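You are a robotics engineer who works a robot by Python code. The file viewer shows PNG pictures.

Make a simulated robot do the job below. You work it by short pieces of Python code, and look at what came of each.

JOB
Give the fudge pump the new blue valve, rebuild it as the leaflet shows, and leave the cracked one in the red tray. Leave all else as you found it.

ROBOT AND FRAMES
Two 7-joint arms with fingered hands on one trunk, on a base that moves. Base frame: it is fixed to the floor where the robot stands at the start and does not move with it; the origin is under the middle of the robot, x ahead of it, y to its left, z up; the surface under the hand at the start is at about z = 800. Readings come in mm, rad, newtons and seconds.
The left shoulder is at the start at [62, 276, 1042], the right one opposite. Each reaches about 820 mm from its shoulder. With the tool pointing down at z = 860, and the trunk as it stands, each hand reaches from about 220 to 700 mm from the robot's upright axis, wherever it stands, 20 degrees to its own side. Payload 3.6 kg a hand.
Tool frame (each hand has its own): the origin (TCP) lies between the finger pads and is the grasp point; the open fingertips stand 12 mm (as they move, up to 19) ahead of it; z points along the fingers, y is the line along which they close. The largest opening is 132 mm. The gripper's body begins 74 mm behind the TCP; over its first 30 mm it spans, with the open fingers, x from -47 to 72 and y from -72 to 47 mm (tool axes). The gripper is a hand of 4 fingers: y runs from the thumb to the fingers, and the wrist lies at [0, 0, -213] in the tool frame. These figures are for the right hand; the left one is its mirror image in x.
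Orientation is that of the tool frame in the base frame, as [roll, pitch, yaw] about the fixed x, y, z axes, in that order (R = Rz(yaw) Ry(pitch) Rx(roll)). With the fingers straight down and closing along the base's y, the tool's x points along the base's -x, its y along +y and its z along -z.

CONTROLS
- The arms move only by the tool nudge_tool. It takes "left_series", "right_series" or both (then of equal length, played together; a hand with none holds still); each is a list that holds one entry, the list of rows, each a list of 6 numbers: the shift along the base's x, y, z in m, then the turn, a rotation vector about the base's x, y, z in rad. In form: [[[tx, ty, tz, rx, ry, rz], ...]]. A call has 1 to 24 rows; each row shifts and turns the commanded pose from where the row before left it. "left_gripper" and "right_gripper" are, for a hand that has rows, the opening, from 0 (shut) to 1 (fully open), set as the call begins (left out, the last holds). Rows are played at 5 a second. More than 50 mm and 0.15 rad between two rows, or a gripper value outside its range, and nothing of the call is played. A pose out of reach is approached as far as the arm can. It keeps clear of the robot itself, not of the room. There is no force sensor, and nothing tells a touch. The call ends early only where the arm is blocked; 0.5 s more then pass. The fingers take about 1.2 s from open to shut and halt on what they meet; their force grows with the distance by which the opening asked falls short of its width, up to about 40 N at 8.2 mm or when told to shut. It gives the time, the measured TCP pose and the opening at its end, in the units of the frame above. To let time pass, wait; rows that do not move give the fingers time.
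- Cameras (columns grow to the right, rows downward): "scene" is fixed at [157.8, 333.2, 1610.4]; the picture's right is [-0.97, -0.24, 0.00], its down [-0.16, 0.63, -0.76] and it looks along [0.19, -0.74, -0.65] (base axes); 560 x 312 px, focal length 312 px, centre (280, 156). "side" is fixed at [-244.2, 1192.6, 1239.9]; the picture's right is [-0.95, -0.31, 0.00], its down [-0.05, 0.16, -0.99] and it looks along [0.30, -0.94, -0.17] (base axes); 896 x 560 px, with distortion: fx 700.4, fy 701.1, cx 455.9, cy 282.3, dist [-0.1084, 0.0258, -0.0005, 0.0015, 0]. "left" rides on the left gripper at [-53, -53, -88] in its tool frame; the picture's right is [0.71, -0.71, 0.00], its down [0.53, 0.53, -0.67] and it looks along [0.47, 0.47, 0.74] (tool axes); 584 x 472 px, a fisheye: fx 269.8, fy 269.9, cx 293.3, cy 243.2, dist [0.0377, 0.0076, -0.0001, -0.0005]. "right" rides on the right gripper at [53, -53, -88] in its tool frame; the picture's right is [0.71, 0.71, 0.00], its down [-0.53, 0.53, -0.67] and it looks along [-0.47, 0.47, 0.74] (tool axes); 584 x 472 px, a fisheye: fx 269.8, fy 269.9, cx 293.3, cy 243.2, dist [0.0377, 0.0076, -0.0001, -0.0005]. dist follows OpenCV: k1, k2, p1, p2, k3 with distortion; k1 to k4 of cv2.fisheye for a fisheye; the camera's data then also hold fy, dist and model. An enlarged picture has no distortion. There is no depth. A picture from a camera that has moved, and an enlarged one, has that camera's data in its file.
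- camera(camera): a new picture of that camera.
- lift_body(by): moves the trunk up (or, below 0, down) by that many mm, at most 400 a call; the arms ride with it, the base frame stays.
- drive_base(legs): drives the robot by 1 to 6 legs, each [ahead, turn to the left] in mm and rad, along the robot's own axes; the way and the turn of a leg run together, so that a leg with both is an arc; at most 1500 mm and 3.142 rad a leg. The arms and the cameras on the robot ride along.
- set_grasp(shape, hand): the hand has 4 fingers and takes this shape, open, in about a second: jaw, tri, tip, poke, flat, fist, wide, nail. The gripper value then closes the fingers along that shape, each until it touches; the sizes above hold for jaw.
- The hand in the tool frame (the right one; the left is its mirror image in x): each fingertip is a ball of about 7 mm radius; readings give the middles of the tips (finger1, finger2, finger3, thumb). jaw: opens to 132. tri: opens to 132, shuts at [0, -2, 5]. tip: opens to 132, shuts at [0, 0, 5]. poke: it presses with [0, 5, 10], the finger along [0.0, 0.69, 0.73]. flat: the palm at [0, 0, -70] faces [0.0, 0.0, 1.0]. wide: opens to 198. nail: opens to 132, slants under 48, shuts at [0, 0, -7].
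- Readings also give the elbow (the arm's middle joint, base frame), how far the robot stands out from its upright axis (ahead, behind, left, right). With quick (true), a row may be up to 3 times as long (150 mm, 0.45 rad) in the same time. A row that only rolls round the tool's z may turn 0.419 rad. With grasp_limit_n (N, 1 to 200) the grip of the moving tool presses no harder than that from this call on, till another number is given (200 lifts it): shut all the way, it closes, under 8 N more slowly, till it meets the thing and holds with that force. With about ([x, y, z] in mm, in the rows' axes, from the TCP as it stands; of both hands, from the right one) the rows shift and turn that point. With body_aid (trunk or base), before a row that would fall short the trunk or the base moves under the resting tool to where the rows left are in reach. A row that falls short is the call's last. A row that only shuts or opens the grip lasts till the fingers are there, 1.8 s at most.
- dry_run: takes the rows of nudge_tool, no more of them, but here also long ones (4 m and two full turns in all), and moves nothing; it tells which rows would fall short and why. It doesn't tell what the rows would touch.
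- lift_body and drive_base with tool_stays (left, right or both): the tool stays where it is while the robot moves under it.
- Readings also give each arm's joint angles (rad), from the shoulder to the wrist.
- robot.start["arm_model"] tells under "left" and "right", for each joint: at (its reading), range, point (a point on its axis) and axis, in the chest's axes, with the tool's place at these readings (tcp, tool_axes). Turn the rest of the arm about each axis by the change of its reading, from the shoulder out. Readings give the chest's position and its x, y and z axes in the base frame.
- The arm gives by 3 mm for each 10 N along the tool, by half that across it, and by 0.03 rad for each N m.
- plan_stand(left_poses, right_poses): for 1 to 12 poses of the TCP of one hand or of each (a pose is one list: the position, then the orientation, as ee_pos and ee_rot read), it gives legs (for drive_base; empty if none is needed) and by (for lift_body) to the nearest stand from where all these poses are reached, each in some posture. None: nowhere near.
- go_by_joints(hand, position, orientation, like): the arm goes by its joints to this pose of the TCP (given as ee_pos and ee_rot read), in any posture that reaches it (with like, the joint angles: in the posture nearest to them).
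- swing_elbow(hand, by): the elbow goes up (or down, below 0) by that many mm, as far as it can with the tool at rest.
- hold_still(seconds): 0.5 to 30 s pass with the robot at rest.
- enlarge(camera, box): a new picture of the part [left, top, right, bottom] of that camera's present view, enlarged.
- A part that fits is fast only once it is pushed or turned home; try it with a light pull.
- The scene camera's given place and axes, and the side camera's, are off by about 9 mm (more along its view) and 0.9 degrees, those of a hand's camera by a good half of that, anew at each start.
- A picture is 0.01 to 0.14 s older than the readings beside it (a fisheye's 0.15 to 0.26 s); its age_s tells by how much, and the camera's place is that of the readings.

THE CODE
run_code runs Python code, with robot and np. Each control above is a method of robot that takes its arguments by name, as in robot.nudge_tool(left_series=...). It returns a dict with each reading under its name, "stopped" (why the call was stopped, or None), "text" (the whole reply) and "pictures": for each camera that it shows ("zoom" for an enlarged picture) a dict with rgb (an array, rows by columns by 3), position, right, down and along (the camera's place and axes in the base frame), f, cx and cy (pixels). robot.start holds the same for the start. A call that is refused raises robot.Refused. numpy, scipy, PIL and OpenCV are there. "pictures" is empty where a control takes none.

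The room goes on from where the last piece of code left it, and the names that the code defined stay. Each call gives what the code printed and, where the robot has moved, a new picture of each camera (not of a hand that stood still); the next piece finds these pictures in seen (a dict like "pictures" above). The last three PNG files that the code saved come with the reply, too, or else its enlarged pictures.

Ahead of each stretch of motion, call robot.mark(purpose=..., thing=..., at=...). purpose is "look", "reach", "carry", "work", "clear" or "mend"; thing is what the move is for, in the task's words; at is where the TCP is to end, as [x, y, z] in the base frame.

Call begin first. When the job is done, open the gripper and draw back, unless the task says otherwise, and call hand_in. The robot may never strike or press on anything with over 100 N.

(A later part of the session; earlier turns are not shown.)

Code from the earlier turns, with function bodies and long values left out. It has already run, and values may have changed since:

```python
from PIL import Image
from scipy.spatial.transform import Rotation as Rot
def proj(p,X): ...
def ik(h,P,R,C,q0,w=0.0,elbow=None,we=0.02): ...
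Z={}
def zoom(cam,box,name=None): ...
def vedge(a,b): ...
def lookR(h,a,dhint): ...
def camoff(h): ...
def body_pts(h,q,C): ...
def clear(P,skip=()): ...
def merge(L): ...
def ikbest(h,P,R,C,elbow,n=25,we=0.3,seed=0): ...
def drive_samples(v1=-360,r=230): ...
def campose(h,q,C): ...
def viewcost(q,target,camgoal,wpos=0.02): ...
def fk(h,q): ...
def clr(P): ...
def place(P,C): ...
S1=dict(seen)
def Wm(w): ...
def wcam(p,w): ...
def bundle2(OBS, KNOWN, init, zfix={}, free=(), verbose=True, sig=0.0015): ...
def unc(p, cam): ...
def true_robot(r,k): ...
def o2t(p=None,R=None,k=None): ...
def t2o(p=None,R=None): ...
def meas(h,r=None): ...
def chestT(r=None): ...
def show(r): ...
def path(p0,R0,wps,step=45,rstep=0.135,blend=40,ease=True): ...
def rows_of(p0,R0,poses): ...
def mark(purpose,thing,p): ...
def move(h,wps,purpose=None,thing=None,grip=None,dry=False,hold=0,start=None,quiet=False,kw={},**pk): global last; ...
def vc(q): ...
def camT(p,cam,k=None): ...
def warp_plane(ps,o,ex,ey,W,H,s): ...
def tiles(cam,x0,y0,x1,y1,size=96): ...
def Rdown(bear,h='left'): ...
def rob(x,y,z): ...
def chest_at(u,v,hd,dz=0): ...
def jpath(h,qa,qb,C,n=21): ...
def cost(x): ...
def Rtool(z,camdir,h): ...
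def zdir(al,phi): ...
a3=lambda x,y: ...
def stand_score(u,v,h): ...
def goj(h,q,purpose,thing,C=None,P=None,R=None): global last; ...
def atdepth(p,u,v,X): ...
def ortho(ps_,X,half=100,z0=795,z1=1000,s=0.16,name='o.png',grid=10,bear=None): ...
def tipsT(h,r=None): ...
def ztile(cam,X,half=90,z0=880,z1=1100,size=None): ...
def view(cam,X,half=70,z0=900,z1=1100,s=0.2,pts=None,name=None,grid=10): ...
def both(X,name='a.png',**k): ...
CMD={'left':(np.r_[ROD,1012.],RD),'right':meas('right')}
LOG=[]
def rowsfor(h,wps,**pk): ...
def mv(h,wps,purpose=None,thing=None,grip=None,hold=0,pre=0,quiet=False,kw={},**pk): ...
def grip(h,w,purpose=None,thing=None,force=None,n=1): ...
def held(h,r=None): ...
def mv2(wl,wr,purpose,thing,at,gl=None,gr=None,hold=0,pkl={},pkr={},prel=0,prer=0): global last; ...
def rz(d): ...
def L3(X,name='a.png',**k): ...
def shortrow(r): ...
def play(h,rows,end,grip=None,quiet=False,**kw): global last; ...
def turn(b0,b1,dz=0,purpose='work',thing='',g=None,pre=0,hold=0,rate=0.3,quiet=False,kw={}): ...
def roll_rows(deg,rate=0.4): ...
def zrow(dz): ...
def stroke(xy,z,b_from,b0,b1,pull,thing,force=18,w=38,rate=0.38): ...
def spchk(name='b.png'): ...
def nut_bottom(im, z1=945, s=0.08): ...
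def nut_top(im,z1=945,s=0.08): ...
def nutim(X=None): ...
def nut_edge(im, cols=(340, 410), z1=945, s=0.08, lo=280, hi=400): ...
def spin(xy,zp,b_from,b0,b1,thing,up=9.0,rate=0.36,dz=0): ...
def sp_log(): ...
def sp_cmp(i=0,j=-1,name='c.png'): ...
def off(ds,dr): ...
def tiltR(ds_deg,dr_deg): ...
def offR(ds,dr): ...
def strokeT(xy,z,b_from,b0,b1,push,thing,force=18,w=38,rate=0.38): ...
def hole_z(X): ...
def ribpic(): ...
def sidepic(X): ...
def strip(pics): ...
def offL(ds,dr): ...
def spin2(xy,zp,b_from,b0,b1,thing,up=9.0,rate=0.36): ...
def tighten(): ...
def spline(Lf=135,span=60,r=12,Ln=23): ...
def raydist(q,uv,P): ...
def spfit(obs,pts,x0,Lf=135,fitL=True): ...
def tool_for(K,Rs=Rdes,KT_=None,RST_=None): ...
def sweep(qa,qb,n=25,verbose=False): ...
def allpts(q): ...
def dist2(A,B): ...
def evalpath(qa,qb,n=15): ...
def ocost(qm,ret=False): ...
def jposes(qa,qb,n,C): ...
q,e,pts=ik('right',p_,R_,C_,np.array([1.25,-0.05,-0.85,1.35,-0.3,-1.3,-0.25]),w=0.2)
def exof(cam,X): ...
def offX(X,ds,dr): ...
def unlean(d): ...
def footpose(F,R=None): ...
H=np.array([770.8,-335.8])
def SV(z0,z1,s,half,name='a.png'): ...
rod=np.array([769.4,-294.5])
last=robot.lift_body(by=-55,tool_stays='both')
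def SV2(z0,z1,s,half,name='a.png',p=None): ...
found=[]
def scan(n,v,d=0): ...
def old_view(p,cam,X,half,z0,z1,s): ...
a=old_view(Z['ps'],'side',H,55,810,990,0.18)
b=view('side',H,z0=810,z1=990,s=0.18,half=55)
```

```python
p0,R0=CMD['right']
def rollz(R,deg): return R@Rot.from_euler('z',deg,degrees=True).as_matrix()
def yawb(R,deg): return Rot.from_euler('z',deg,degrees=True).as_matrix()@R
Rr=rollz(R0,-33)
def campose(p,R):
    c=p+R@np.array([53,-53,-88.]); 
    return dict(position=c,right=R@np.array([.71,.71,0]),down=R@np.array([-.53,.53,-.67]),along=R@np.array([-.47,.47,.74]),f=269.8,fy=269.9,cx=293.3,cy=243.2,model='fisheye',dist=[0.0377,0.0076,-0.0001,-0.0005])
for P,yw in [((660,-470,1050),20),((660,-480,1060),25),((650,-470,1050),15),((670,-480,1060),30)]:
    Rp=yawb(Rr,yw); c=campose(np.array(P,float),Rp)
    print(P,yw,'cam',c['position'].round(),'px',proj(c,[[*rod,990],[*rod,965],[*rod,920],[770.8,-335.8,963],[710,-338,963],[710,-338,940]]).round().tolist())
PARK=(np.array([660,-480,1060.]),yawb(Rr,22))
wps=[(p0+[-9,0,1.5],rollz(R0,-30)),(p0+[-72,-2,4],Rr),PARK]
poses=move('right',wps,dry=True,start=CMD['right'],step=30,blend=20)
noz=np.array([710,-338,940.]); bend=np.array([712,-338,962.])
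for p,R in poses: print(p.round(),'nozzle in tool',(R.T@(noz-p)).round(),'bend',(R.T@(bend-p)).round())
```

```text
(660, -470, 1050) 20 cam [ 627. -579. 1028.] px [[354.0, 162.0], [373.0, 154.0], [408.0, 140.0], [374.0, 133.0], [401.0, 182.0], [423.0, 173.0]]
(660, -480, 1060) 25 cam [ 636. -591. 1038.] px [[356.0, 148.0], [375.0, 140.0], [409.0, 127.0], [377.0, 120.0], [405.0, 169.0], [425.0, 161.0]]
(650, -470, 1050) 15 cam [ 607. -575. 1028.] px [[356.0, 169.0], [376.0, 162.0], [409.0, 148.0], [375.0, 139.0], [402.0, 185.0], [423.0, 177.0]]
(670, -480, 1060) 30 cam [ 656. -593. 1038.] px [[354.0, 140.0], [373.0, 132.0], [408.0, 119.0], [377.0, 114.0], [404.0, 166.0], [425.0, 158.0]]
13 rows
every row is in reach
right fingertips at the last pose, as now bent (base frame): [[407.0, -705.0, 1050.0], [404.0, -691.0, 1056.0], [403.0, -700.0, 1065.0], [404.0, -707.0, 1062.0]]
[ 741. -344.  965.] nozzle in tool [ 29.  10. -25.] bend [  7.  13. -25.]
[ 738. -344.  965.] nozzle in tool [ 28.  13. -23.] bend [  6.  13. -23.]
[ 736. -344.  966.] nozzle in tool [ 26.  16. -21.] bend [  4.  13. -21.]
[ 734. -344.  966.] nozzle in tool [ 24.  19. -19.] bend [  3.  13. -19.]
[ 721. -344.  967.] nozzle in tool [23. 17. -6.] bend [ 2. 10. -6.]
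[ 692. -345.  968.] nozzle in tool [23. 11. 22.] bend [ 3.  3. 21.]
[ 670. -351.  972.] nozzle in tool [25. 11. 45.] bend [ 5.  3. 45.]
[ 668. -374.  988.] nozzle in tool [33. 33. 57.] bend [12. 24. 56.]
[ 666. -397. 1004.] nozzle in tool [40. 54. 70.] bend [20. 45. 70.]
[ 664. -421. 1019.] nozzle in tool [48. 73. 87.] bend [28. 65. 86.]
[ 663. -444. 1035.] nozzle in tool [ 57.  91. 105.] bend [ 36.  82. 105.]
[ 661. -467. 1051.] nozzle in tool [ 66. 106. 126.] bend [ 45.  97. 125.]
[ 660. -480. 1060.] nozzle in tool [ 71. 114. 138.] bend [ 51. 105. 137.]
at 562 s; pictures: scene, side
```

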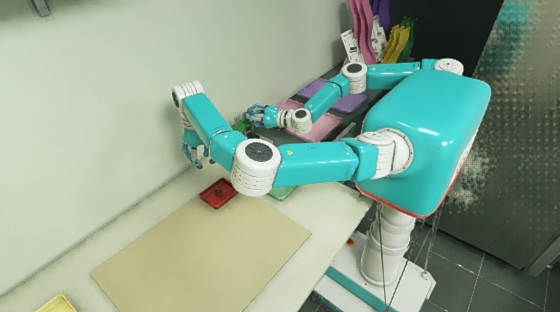

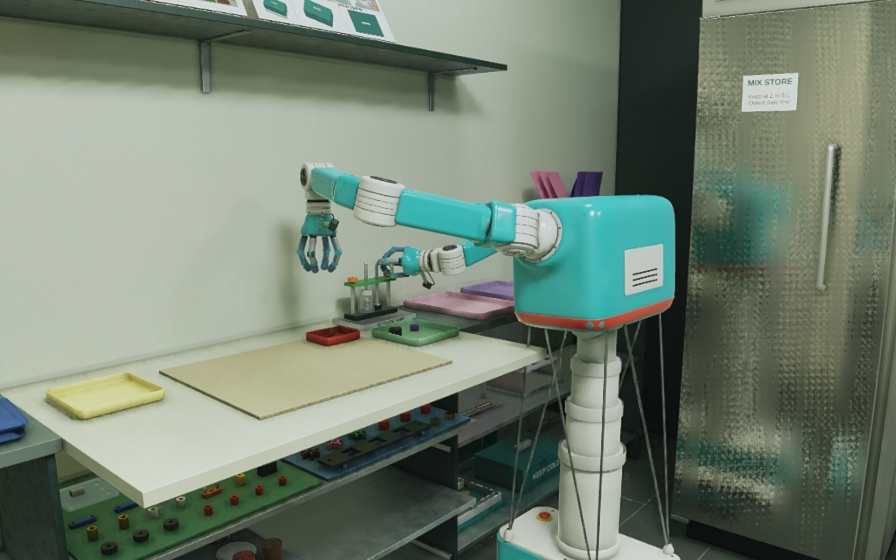

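```python
mv('right',[(p0+[0,0,1.5],R0)],'clear','spout',grip=58,hold=4)
SV2(880,1020,0.2,70)
Image.fromarray(zoom('right',[150,60,480,390])['rgb']).save('b.png')
```

```text
right cmd [ 741.8 -344.1  966.1] meas-cmd [-0.3 -0.8  0.8] rot [ 0.005 -0.001  0.002] open 56.6 tips [[35.1, 0.0, 5.3], [-0.2, 34.5, 4.9], [-35.5, 0.2, 5.0], [0.1, -34.9, 4.4]] q [ 1.61 -0.04 -1.51  1.18 -0.01 -1.23  0.44] t 563.9
at 564 s; pictures: scene, right, side, a.png, b.png
```

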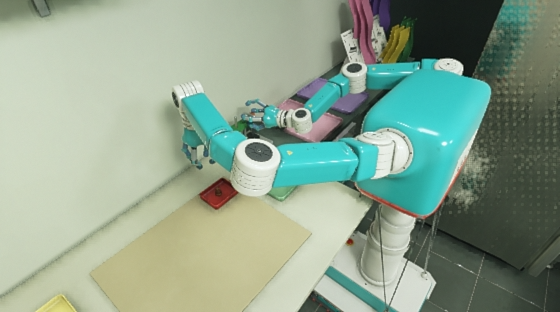

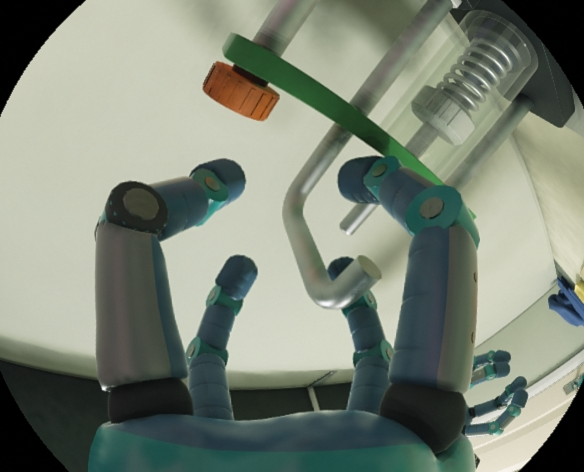

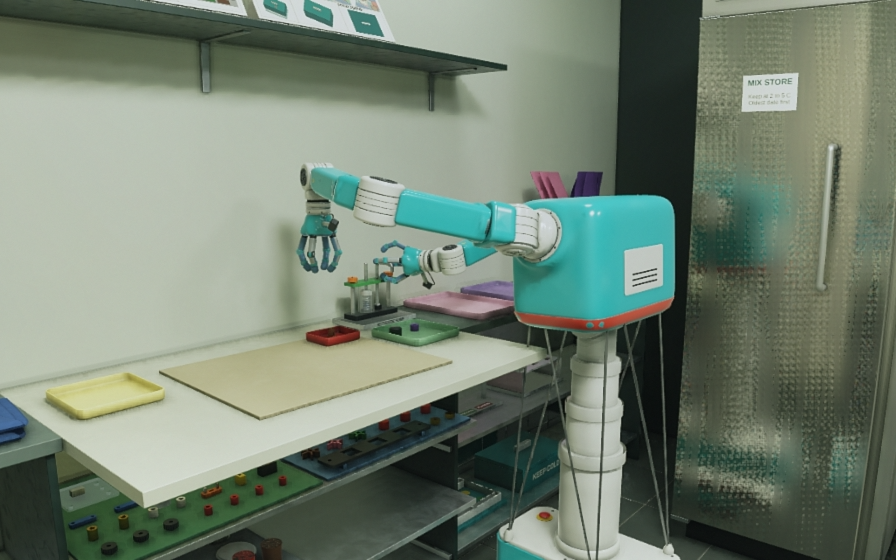

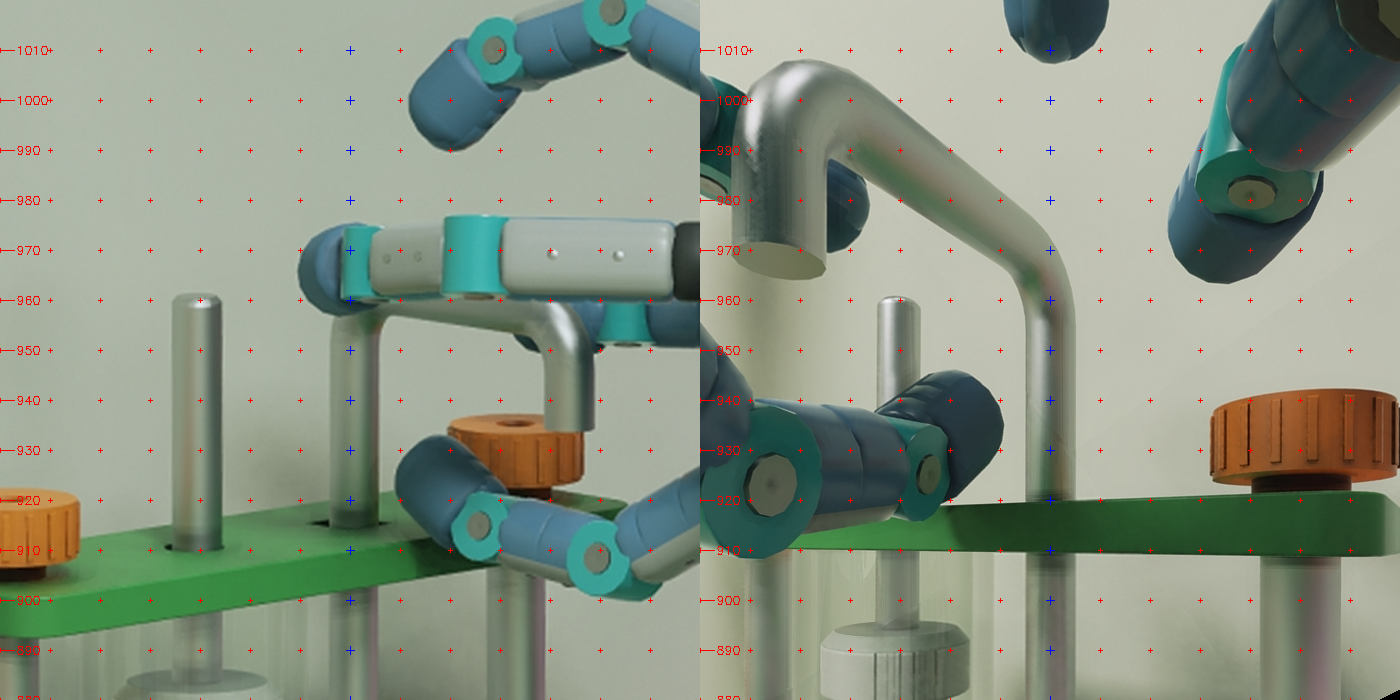

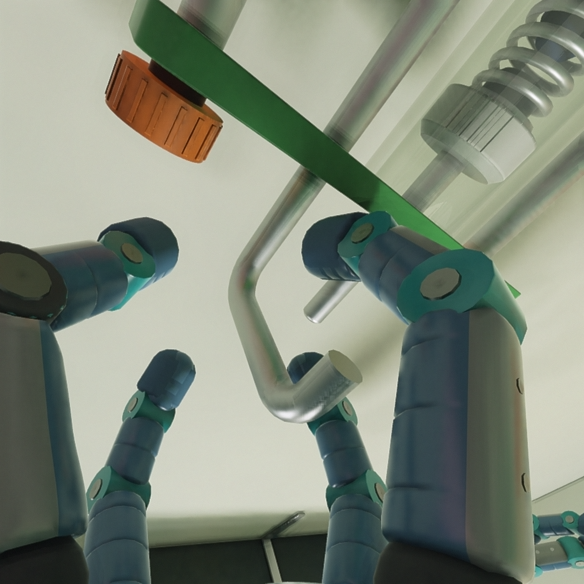

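```python
p0,R0=CMD['right']
Rr=rollz(R0,-45)
for P,yw in [((670,-480,1050),30),((680,-480,1050),38),((660,-480,1050),35)]:
    Rp=yawb(Rr,yw); c=campose(np.array(P,float),Rp)
    print(P,yw,'cam',c['position'].round(),'px',proj(c,[[*rod,990],[*rod,965],[*rod,920],[770.8,-335.8,963],[710,-338,963],[710,-338,940]]).round().tolist())
PARK=(np.array([670,-475,1050.]),yawb(Rr,33))
wps=[(p0+[-9,0,0],rollz(R0,-40)),(p0+[-72,-2,2],Rr),PARK]
poses=move('right',wps,dry=True,start=CMD['right'],step=36,blend=20)
for p,R in poses: print(p.round(),'nozzle in tool',(R.T@(noz-p)).round(),'bend',(R.T@(bend-p)).round())
```

```text
(670, -480, 1050) 30 cam [ 660. -595. 1043.] px [[337.0, 152.0], [358.0, 148.0], [393.0, 142.0], [365.0, 132.0], [382.0, 187.0], [404.0, 182.0]]
(680, -480, 1050) 38 cam [ 687. -595. 1043.] px [[335.0, 136.0], [356.0, 132.0], [392.0, 125.0], [365.0, 118.0], [381.0, 176.0], [403.0, 172.0]]
(660, -480, 1050) 35 cam [ 661. -595. 1043.] px [[332.0, 129.0], [353.0, 125.0], [389.0, 119.0], [360.0, 108.0], [377.0, 164.0], [399.0, 160.0]]
13 rows
every row is in reach
right fingertips at the last pose, as now bent (base frame): [[424.0, -718.0, 1020.0], [405.0, -674.0, 1031.0], [414.0, -681.0, 1079.0], [433.0, -726.0, 1068.0]]
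[ 741. -344.  966.] nozzle in tool [ 31.  10. -25.] bend [  9.  13. -26.]
[ 739. -344.  966.] nozzle in tool [ 29.  13. -24.] bend [  7.  13. -24.]
[ 738. -344.  966.] nozzle in tool [ 27.  16. -22.] bend [  5.  13. -23.]
[ 736. -344.  966.] nozzle in tool [ 25.  19. -21.] bend [  3.  14. -21.]
[ 735. -344.  966.] nozzle in tool [ 22.  22. -19.] bend [  2.  13. -19.]
[ 731. -344.  966.] nozzle in tool [ 19.  23. -16.] bend [  0.  13. -16.]
[ 701. -345.  967.] nozzle in tool [20. 17. 13.] bend [ 1.  5. 13.]
[ 672. -349.  970.] nozzle in tool [22. 14. 43.] bend [ 4.  1. 42.]
[ 670. -376.  987.] nozzle in tool [25. 38. 56.] bend [ 7. 25. 56.]
[ 670. -404. 1005.] nozzle in tool [29. 62. 74.] bend [11. 49. 74.]
[ 670. -432. 1022.] nozzle in tool [35. 81. 97.] bend [17. 68. 96.]
[ 670. -460. 1040.] nozzle in tool [ 43.  96. 124.] bend [ 25.  83. 123.]
[ 670. -475. 1050.] nozzle in tool [ 49. 103. 140.] bend [ 31.  90. 139.]
at 564 s; pictures: scene, side
```

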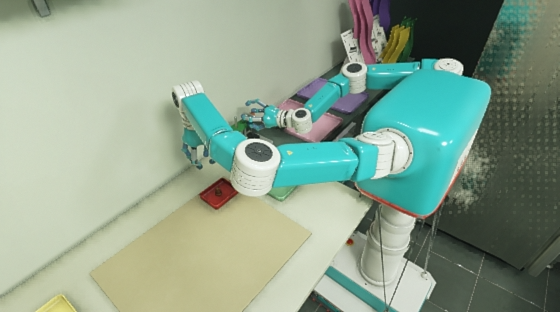

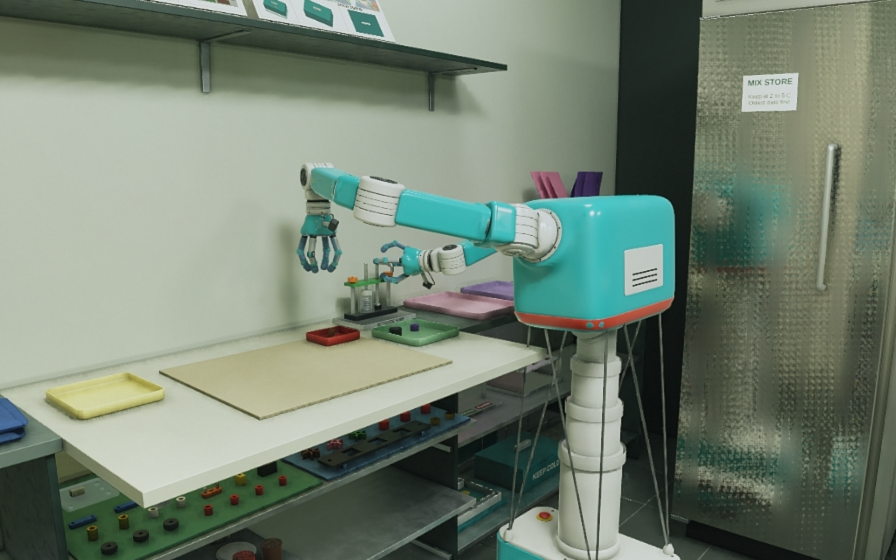

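```python
zs_=zoom('side',[470,140,670,265]); zc_=zoom('scene',[300,0,480,100])
Image.fromarray(zs_['rgb']).save('a.png'); Image.fromarray(zc_['rgb']).resize((1120,624),Image.LANCZOS).save('b.png')
C=chestT(last) if chestT.__code__.co_argcount else chestT()
q=np.array(last['right_joint angles'])
for p,R in poses:
    q,e,P_=ik('right',p,R,C,q)
print(q.round(2),e,P_.round())
Image.fromarray(S1['left']['rgb']).save('c.png')
```

```text
Traceback (most recent call last):
  File "code197", line 6, in <module>
    q,e,P_=ik('right',p,R,C,q)
           ~~^^^^^^^^^^^^^^^^^
  File "code9", line 27, in ik
    s=least_squares(f,np.clip(q0,lo+0.03,hi-0.03),bounds=(lo+0.02,hi-0.02))
  File "code9", line 23, in f
    p,Rr,pts=fk(h,q)
             ~~^^^^^
  File "code15", line 9, in fk
    p=PT[h][i]; pts[i]=R@p+t; Ri=rod(AX[h][i],q[i]-m['at'][i]); t=R@(p-Ri@p)+t; R=R@Ri
                                 ~~~^^^^^^^^^^^^^^^^^^^^^^^^^^
TypeError: 'numpy.ndarray' object is not callable
at 564 s; pictures: a.png, b.png
```

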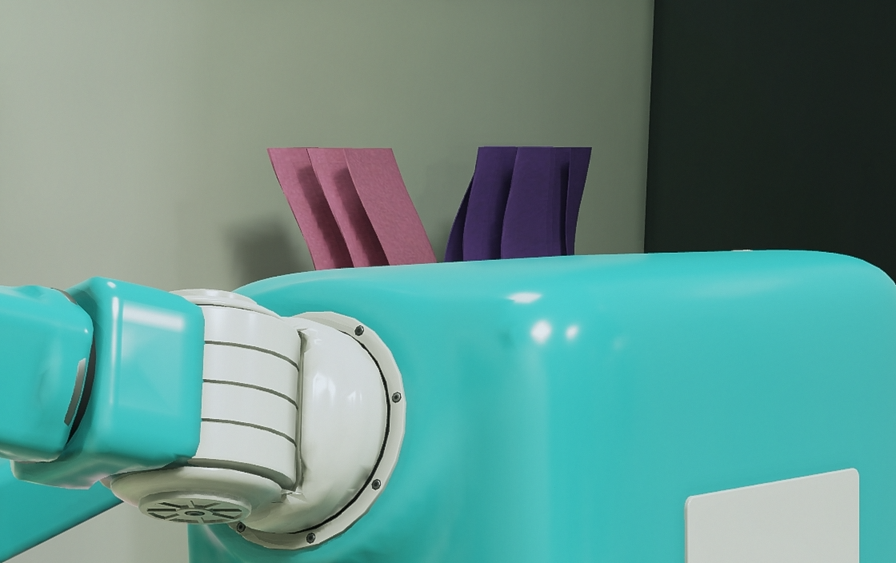

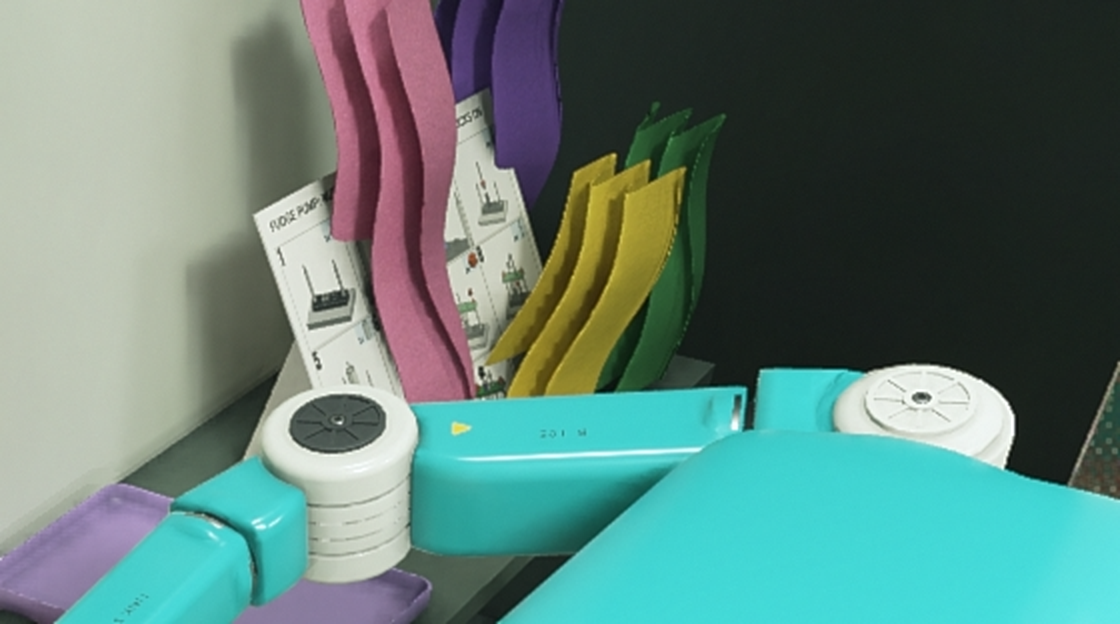

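```python
RODP=np.array([769.4,-294.5])
def rod(a,t): return Rot.from_rotvec(np.array(a,float)/np.linalg.norm(a)*t).as_matrix()
qn=np.array(last['right_joint angles'])
print('check',ik('right',*meas('right'),C,qn)[2].round()[3],o2t(last['right_elbow'])[0].round())
def pitchd(R,deg):
    z=R[:,2]; ax=np.cross([0,0,1.],z); ax/=np.linalg.norm(ax); return Rot.from_rotvec(ax*np.radians(deg)).as_matrix()@R
for P,yw,pt in [((660,-460,1050),20,0),((660,-470,1040),20,20),((650,-470,1030),25,20),((640,-470,1030),20,15),((640,-480,1020),22,25),((630,-470,1030),15,10)]:
    Rp=pitchd(yawb(Rr,yw),pt); c=campose(np.array(P,float),Rp)
    q=qn.copy()
    for p,R in path(p0,R0,[(p0+[-9,0,0],rollz(R0,-40)),(p0+[-72,-2,2],Rr),(P,Rp)],step=60): q,e,P_=ik('right',p,R,C,q)
    print(P,yw,pt,'cam',c['position'].round(),'px',proj(c,[[*RODP,990],[*RODP,965],[*RODP,920],[770.8,-335.8,963],[710,-338,963]]).round().tolist(),'elbow',P_[3].round(),q.round(2))
```

```text
check [ 495. -681. 1059.] [ 493. -681. 1059.]
(660, -460, 1050) 20 0 cam [ 631. -572. 1043.] px [[342.0, 168.0], [363.0, 163.0], [399.0, 156.0], [369.0, 142.0], [389.0, 195.0]] elbow [ 507. -842. 1202.] [ 1.9   0.6  -1.73  2.07  0.02 -1.14 -0.08]
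(660, -470, 1040) 20 20 cam [ 633. -580. 1064.] px [[276.0, 184.0], [294.0, 177.0], [326.0, 164.0], [298.0, 156.0], [328.0, 201.0]] elbow [ 495. -854. 1232.] [ 1.98  0.67 -1.64  2.02  0.59 -0.92 -0.42]
(650, -470, 1030) 25 20 cam [ 633. -582. 1054.] px [[259.0, 167.0], [278.0, 159.0], [311.0, 146.0], [282.0, 138.0], [309.0, 185.0]] elbow [ 492. -863. 1233.] [ 1.98  0.7  -1.69  2.05  0.52 -0.82 -0.4 ]
(640, -470, 1030) 20 15 cam [ 612. -581. 1046.] px [[276.0, 170.0], [295.0, 163.0], [327.0, 152.0], [297.0, 142.0], [322.0, 187.0]] elbow [ 500. -852. 1219.] [ 1.94  0.65 -1.66  2.12  0.39 -1.04 -0.28]
(640, -480, 1020) 22 25 cam [ 619. -589. 1051.] px [[237.0, 182.0], [255.0, 173.0], [286.0, 159.0], [256.0, 153.0], [285.0, 195.0]] elbow [ 492. -862. 1233.] [ 1.98  0.7  -1.65  2.07  0.67 -0.9  -0.47]
(630, -470, 1030) 15 10 cam [ 591. -579. 1039.] px [[292.0, 175.0], [311.0, 169.0], [344.0, 159.0], [313.0, 147.0], [335.0, 190.0]] elbow [ 506. -833. 1208.] [ 1.92  0.58 -1.66  2.16  0.3  -1.25 -0.18]
at 564 s; pictures: none, as the robot has not moved
```

```python
PARK=(np.array([655,-470,1035.]),pitchd(yawb(Rr,25),20))
wps=[(p0+[-9,0,0],rollz(R0,-40)),(p0+[-74,-2,2],Rr),PARK]
move('right',wps,dry=True,start=CMD['right'],step=36,blend=20)
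mv('right',wps,'clear','spout',hold=1,step=36,blend=20)
show(last)
L3(RODP,z0=810,z1=1000,s=0.22,half=80)
```

```text
13 rows
every row is in reach
right fingertips at the last pose, as now bent (base frame): [[400.0, -711.0, 1006.0], [391.0, -664.0, 1016.0], [414.0, -668.0, 1059.0], [423.0, -716.0, 1050.0]]
right cmd [ 655. -470. 1035.] meas-cmd [-2.3  0.1  1.2] rot [ 0.006 -0.    -0.003] open 58.0 tips [[35.1, 0.0, 5.3], [0.1, 36.7, 5.2], [-35.5, 0.2, 5.0], [0.1, -34.9, 4.4]] q [ 1.77  0.7  -1.44  2.05  0.59 -0.94 -0.65] t 567.0
left TCP [641.  -40.6 999.3] z [ 0.003  0.003 -1.   ] open 38.3 q [1.428, 1.497, -1.155, 1.452, 1.759, -1.71, -0.728] elbow [ 359.   18. 1167.]
right TCP [ 652.7 -469.9 1036.2] z [ 0.683  0.59  -0.431] open 58.0 q [1.772, 0.705, -1.438, 2.047, 0.588, -0.939, -0.654] elbow [ 503. -879. 1179.]
robot (array([ 161.78 , -531.616]), np.float64(-0.3282213810163226)) chest z 1083.6 t 567.0 stopped None
at 567 s; pictures: scene, right, side, a.png
```

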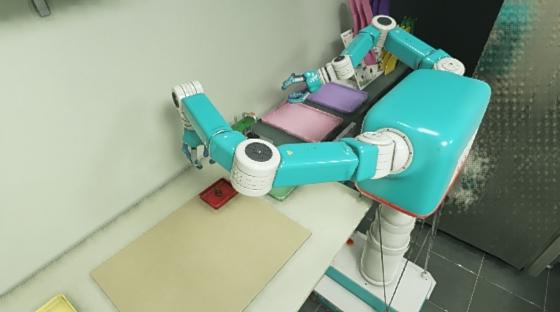

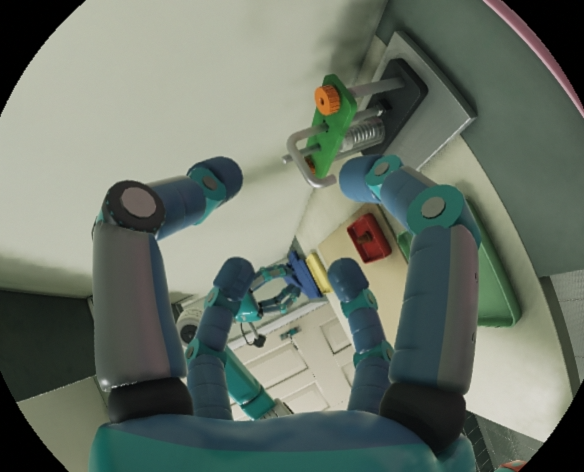

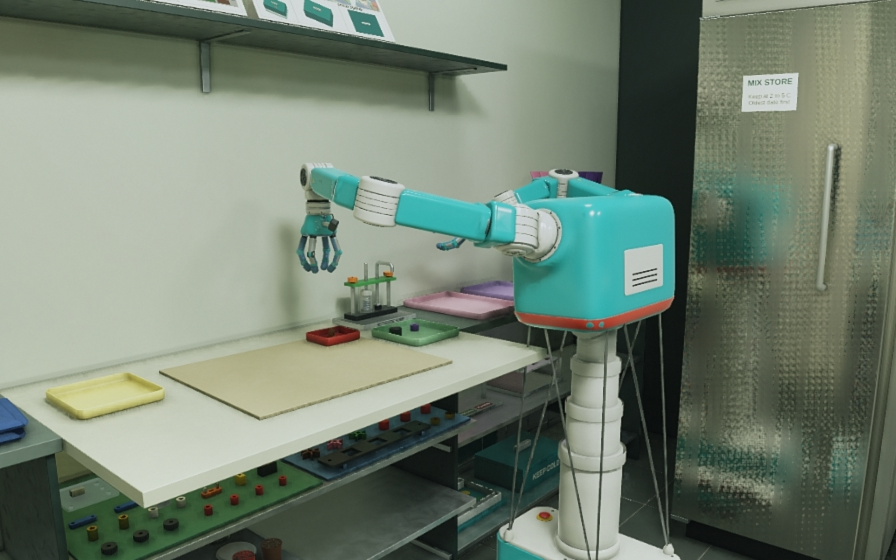

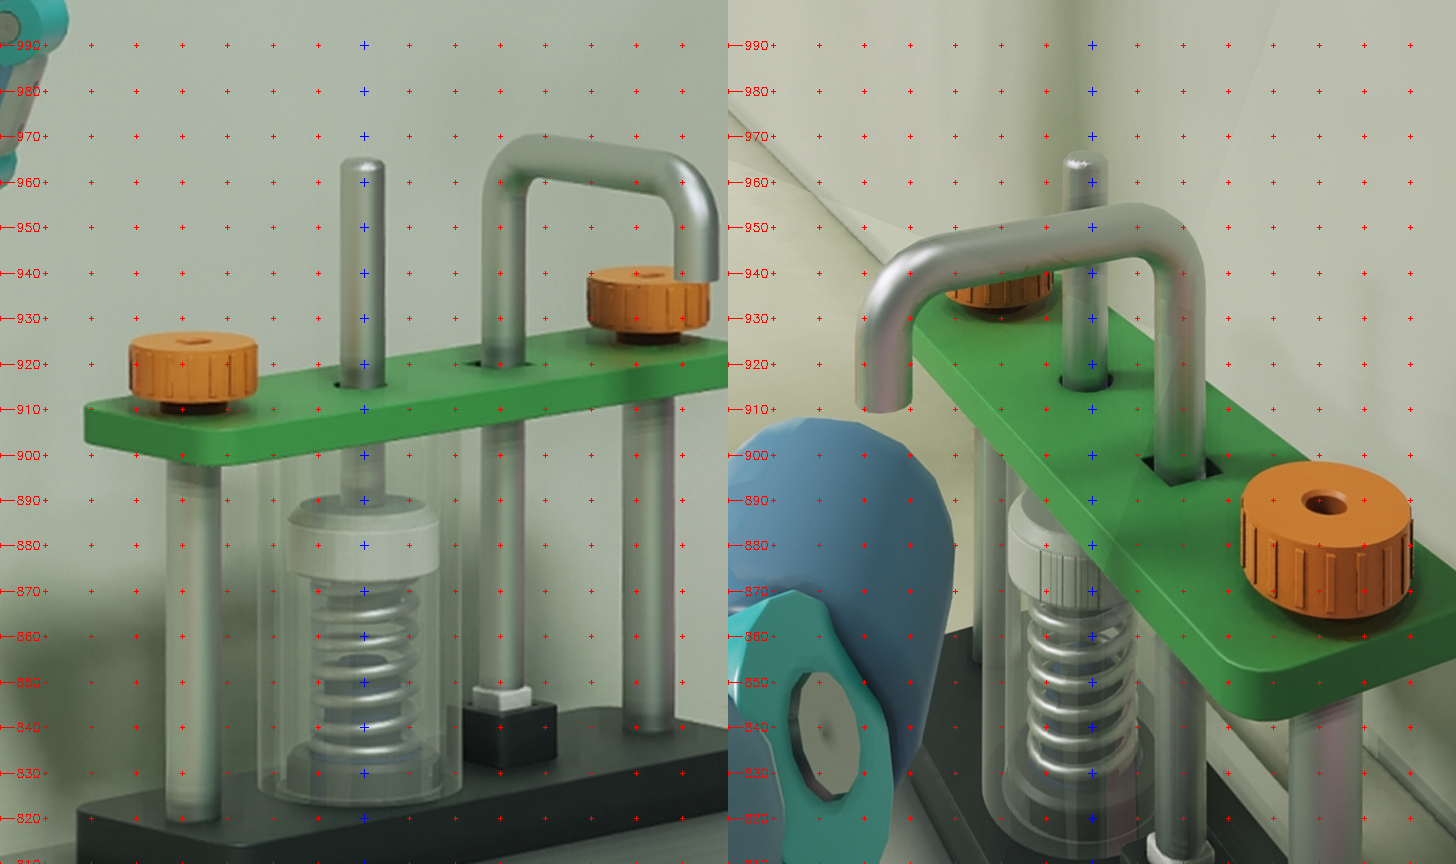

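```python
def bear(R): 
    c=R@np.array([-53,-53,0.]); return np.degrees(np.arctan2(c[1],c[0]))%360
for h,end,r in LOG:
    if h=='left' and r['time']<135:
        print(r['time'],np.round(end[0],1),'b',round(bear(end[1])),'meas-cmd',(meas('left',r)[0]-end[0]).round(1),'open',r['left_opening'],np.round(r['left_joint angles'],2),'chest',r['chest position'][2])
COL=np.array([580,-301.]); KN=np.array([580,-230.])
Image.fromarray(np.hstack([view('side',COL,z0=790,z1=850,s=0.12,half=40),view('side',KN,z0=790,z1=850,s=0.12,half=40)])).save('a.png')
Image.fromarray(np.vstack([np.hstack([Z['knob_on']['rgb'],Z['knob_park']['rgb']]),np.hstack([Z['collar_on']['rgb'],Z['collar_park']['rgb']])])).save('b.png')
```

```text
38.5 [ 769.1 -296.7  966. ] b 166 meas-cmd [-0.6 -0.4  0. ] open 46.1 [ 1.5   0.68 -1.16  0.96  1.53 -1.65 -0.45] chest 1133.5
40.0 [ 769.2 -294.9  966.5] b 166 meas-cmd [-1.1 -0.1 -2.5] open 27.8 [ 1.49  0.68 -1.16  0.96  1.53 -1.65 -0.45] chest 1133.5
41.8 [ 769.2 -294.9  992. ] b 166 meas-cmd [-1.2  0.7 -1.2] open 27.8 [ 1.53  0.69 -1.15  0.94  1.54 -1.7  -0.46] chest 1133.5
44.6 [ 580. -230.  836.] b 182 meas-cmd [-0.5  1.2 -1.1] open 28.0 [ 1.    1.16 -1.14  1.95  1.36 -1.41  0.24] chest 1139.2
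46.1 [ 580. -230.  821.] b 182 meas-cmd [ 1.6 -0.8 -0.4] open 28.1 [ 1.    1.15 -1.18  1.93  1.35 -1.37  0.24] chest 1137.5
46.8 [ 580.  -230.   818.5] b 182 meas-cmd [ 0.6 -0.8 -0.6] open 28.1 [ 1.    1.15 -1.18  1.93  1.34 -1.37  0.24] chest 1137.5
48.4 [ 580.  -230.   818.5] b 182 meas-cmd [ 0.6 -0.9 -0.4] open 45.5 [ 1.    1.15 -1.18  1.93  1.34 -1.37  0.24] chest 1137.5
73.7 [ 769.2 -294.9  945. ] b 182 meas-cmd [-0.4 -0.9 -1.3] open 35.2 [ 1.44  0.66 -1.13  0.96  1.48 -1.62 -0.18] chest 1140.2
74.6 [ 768.3 -295.5  933.5] b 182 meas-cmd [-1.7 -0.1 -0.3] open 35.2 [ 1.42  0.66 -1.14  0.97  1.47 -1.61 -0.17] chest 1140.2
76.7 [ 768.3 -295.5  933.5] b 182 meas-cmd [-1.6  0.2 -0.2] open 19.1 [ 1.42  0.66 -1.14  0.97  1.47 -1.61 -0.17] chest 1140.2
78.6 [ 768.3 -295.5  992. ] b 182 meas-cmd [ 1.2 -1.3 -0.6] open 19.0 [ 1.5   0.67 -1.1   0.94  1.49 -1.71 -0.18] chest 1140.2
81.4 [ 580. -301.  832.] b 182 meas-cmd [-2.4 -0.7  2.6] open 18.8 [ 1.08  0.99 -1.19  1.95  1.33 -1.46  0.42] chest 1137.5
82.7 [ 580.  -301.   818.7] b 182 meas-cmd [-0.1 -0.8 -0.6] open 18.5 [ 1.06  0.97 -1.21  1.92  1.3  -1.44  0.41] chest 1137.5
84.6 [ 580.  -301.   818.7] b 182 meas-cmd [ 0.  -0.8 -0.3] open 40.2 [ 1.06  0.97 -1.21  1.92  1.3  -1.44  0.41] chest 1137.5
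88.9 [ 771.7 -383.   952. ] b 68 meas-cmd [0.4 1.1 0.5] open 40.3 [ 1.53  0.45 -1.16  0.79  1.48 -1.62 -2.1 ] chest 1141.0
90.2 [ 770.9 -383.9  935. ] b 68 meas-cmd [ 0.1 -1.   0.8] open 40.3 [ 1.5   0.45 -1.17  0.8   1.47 -1.6  -2.09] chest 1141.0
91.9 [ 770.9 -383.9  935. ] b 68 meas-cmd [-0.5  0.7 -0.7] open 21.4 [ 1.5   0.45 -1.17  0.81  1.47 -1.6  -2.09] chest 1141.0
94.4 [ 770.9 -383.9  935. ] b 188 meas-cmd [-1.7 -0.5 -1.3] open 21.2 [ 1.5   0.45 -1.16  0.82  1.47 -1.6   0.  ] chest 1136.1
97.5 [ 770.9 -383.9  936.5] b 294 meas-cmd [ 0.3  0.2 -1.8] open 21.0 [ 1.49  0.43 -1.11  0.79  1.42 -1.63  1.84] chest 1138.1
101.6 [ 770.9 -383.9  935.6] b 66 meas-cmd [ 0.9 -1.1  0.5] open 37.7 [ 1.51  0.44 -1.19  0.79  1.49 -1.6  -2.14] chest 1138.7
103.3 [ 770.9 -383.9  935.6] b 66 meas-cmd [ 0.5 -0.3 -0.9] open 21.6 [ 1.51  0.44 -1.19  0.79  1.49 -1.59 -2.13] chest 1138.7
106.4 [ 770.9 -383.9  938.6] b 296 meas-cmd [-0.2 -1.  -2.8] open 21.4 [ 1.49  0.43 -1.09  0.79  1.4  -1.64  1.88] chest 1137.0
109.9 [ 770.9 -383.9  936.4] b 66 meas-cmd [-1.6  0.2 -0.2] open 38.7 [ 1.51  0.45 -1.18  0.8   1.48 -1.6  -2.13] chest 1139.3
111.2 [ 770.9 -383.9  936.4] b 66 meas-cmd [-1.7  0.6  0.1] open 22.3 [ 1.51  0.45 -1.18  0.8   1.48 -1.6  -2.13] chest 1139.3
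114.3 [ 770.9 -383.9  939.9] b 296 meas-cmd [ 0.2 -0.5 -2.2] open 22.2 [ 1.48  0.43 -1.09  0.79  1.4  -1.64  1.87] chest 1138.0
117.8 [ 770.9 -383.9  937.2] b 66 meas-cmd [0.7 0.5 0.1] open 37.1 [ 1.52  0.45 -1.2   0.81  1.5  -1.59 -2.13] chest 1139.3
119.1 [ 770.9 -383.9  937.2] b 66 meas-cmd [1.  0.6 0.2] open 20.3 [ 1.52  0.45 -1.2   0.8   1.5  -1.59 -2.13] chest 1139.2
122.2 [ 770.9 -383.9  940.7] b 296 meas-cmd [ 1.2 -0.1 -3.4] open 19.7 [ 1.49  0.43 -1.1   0.8   1.4  -1.64  1.89] chest 1139.2
128.6 [ 770.9 -383.9  937.6] b 66 meas-cmd [-0.4 -0.9  1.7] open 37.1 [ 1.51  0.44 -1.16  0.8   1.47 -1.61 -2.13] chest 1140.0
130.1 [ 770.9 -383.9  937.6] b 66 meas-cmd [ 0.1 -1.7  0.5] open 20.6 [ 1.5   0.44 -1.16  0.8   1.47 -1.61 -2.13] chest 1140.0
133.2 [ 770.9 -383.9  941.1] b 296 meas-cmd [-1.   0.3 -1.7] open 20.5 [ 1.49  0.44 -1.1   0.8   1.41 -1.64  1.88] chest 1139.9
at 567 s; pictures: a.png, b.png
```

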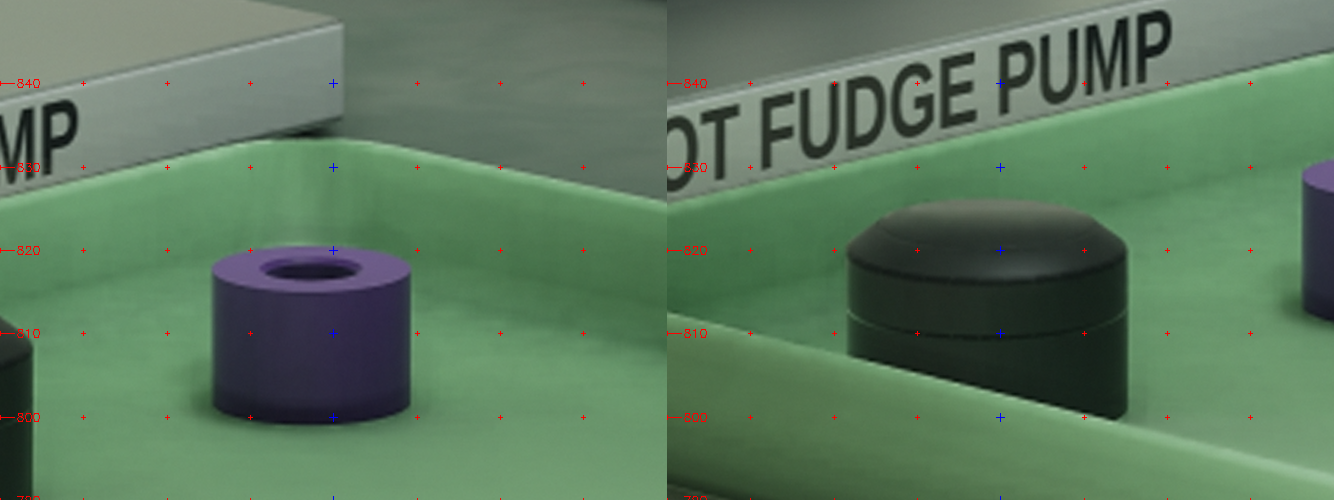

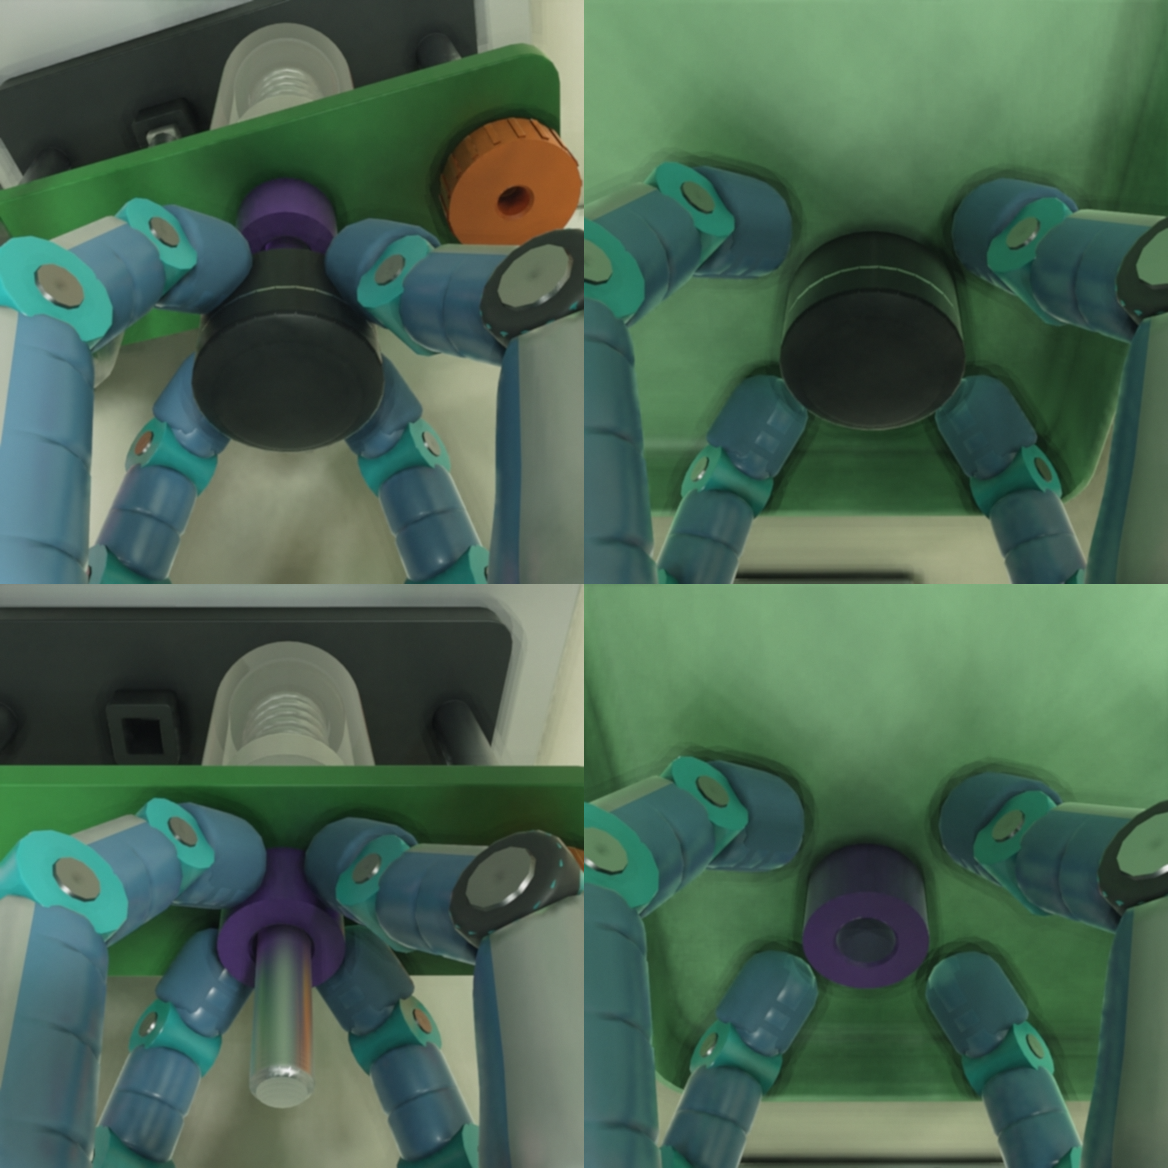

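```python
RC=Rdown(163)
wps=[((584,-280,925),RC),((580,-301,880),RC),((580,-301,842),RC)]
move('left',wps,dry=True,start=CMD['left'])
print(robot.dry_run(left_series=[rows_of(*CMD['left'],path(*CMD['left'],[((580,-301,820),RC),((600,-300,1000),RC),((768,-295.5,1000),RC),((768,-295.5,933),RC)],step=200,ease=False,blend=0))])['text'][:300])
mv('left',wps,'reach','purple collar',hold=2)
Image.fromarray(np.hstack([view('side',COL,z0=790,z1=900,s=0.16,half=60)])).save('a.png')
Image.fromarray(zoom('left',[190,110,400,320])['rgb']).save('b.png')
```

```text
9 rows
every row is in reach
left fingertips at the last pose, as now bent (base frame): [[379.0, -508.0, 836.0], [406.0, -532.0, 836.0], [431.0, -504.0, 836.0], [403.0, -480.0, 836.0]]
every row is in reach
left fingertips at the last pose, as now bent (base frame): [[552.0, -580.0, 927.0], [580.0, -604.0, 927.0], [604.0, -577.0, 927.0], [577.0, -553.0, 927.0]]
left cmd [ 580. -301.  842.] meas-cmd [ 2.9 -1.1 -0.3] rot [0.    0.    0.002] open 38.3 tips [[-24.8, -0.5, 5.7], [0.9, 25.7, 5.0], [26.2, 0.3, 4.4], [0.5, -25.7, 4.9]] q [ 1.31  1.08 -1.28  2.    1.5  -1.44  0.12] t 569.6
at 570 s; pictures: scene, left, side, a.png, b.png
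```

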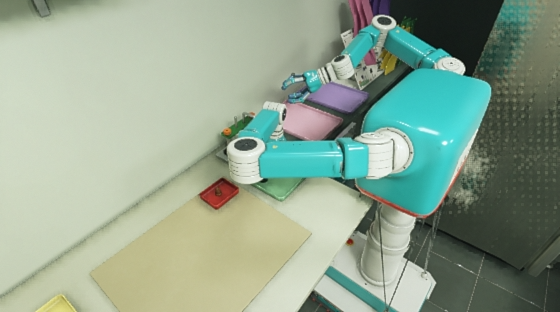

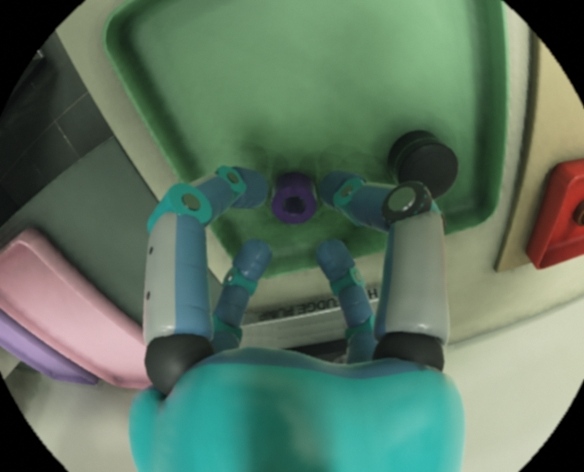

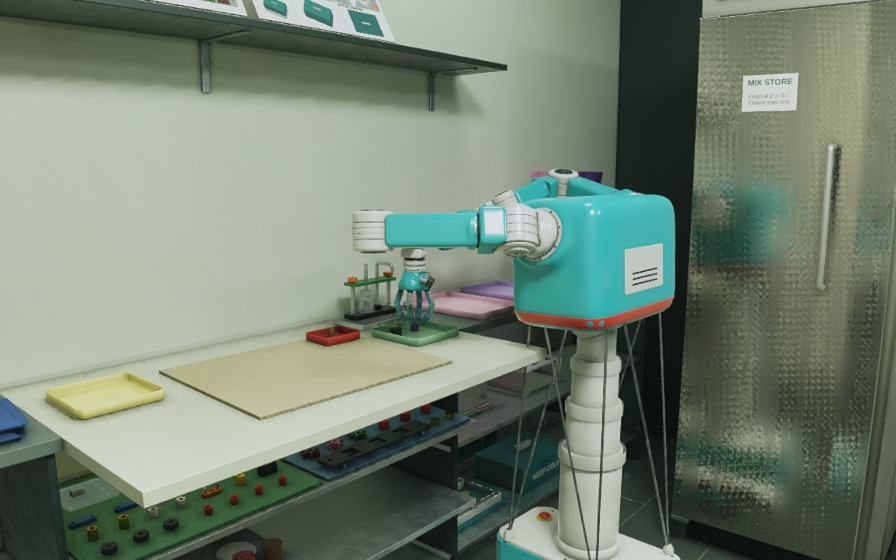

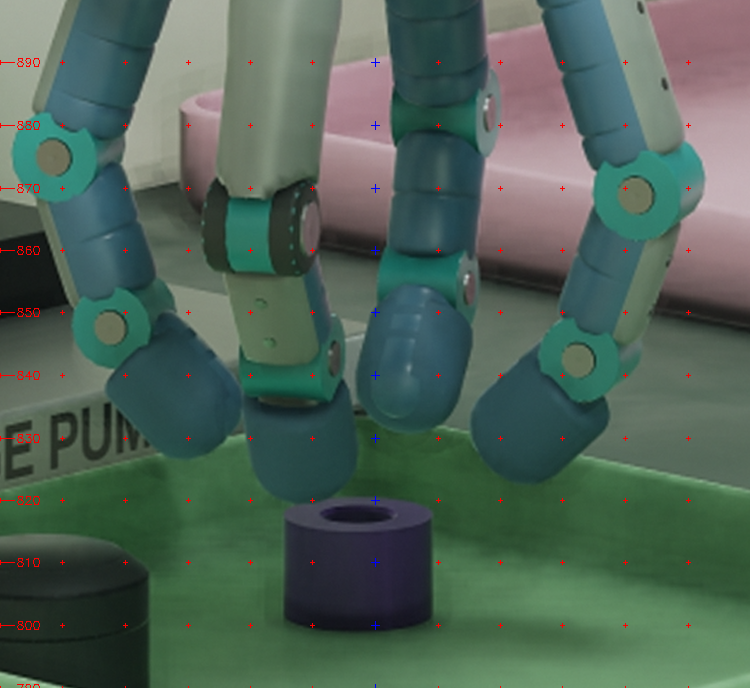

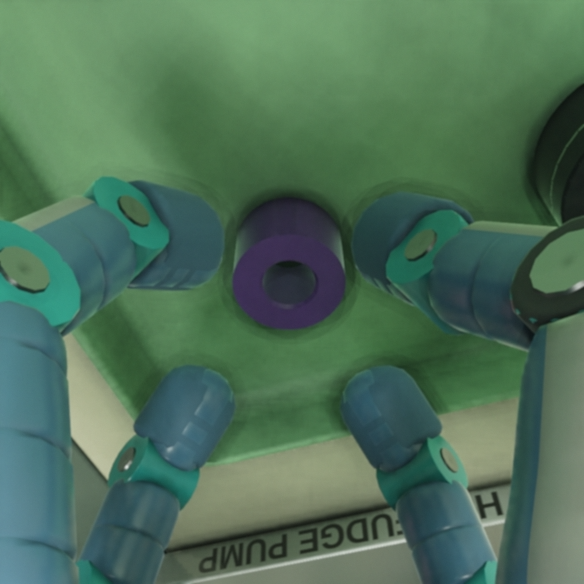

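```python
mv('left',[((580.5,-301.3,821.5),RC)],'reach','purple collar',hold=1,step=12)
grip('left',0,'reach','purple collar',force=10,n=1)
print(held('left'))
Image.fromarray(np.hstack([view('side',COL,z0=790,z1=900,s=0.16,half=60)])).save('a.png')
Image.fromarray(zoom('left',[190,110,400,320])['rgb']).save('b.png')
```

```text
left cmd [ 580.5 -301.3  821.5] meas-cmd [ 0.9 -1.  -1. ] rot [0.001 0.001 0.002] open 38.3 tips [[-24.8, -0.5, 5.7], [0.9, 25.7, 5.0], [26.2, 0.3, 4.4], [0.5, -25.7, 4.9]] q [ 1.28  1.06 -1.31  1.99  1.46 -1.41  0.12] t 570.3
left cmd [ 580.5 -301.3  821.5] meas-cmd [ 1.  -0.9 -0.6] rot [0.    0.    0.002] open 19.1 tips [[-15.2, -0.1, 5.7], [-0.1, 15.1, 4.7], [14.9, -0.6, 5.4], [-0.5, -16.0, 4.7]] q [ 1.28  1.06 -1.31  1.99  1.46 -1.41  0.12] t 571.9
(array([-0.15 , -0.45 ,  5.125]), np.float64(30.1), np.float64(31.1))
at 572 s; pictures: scene, left, side, a.png, b.png
```

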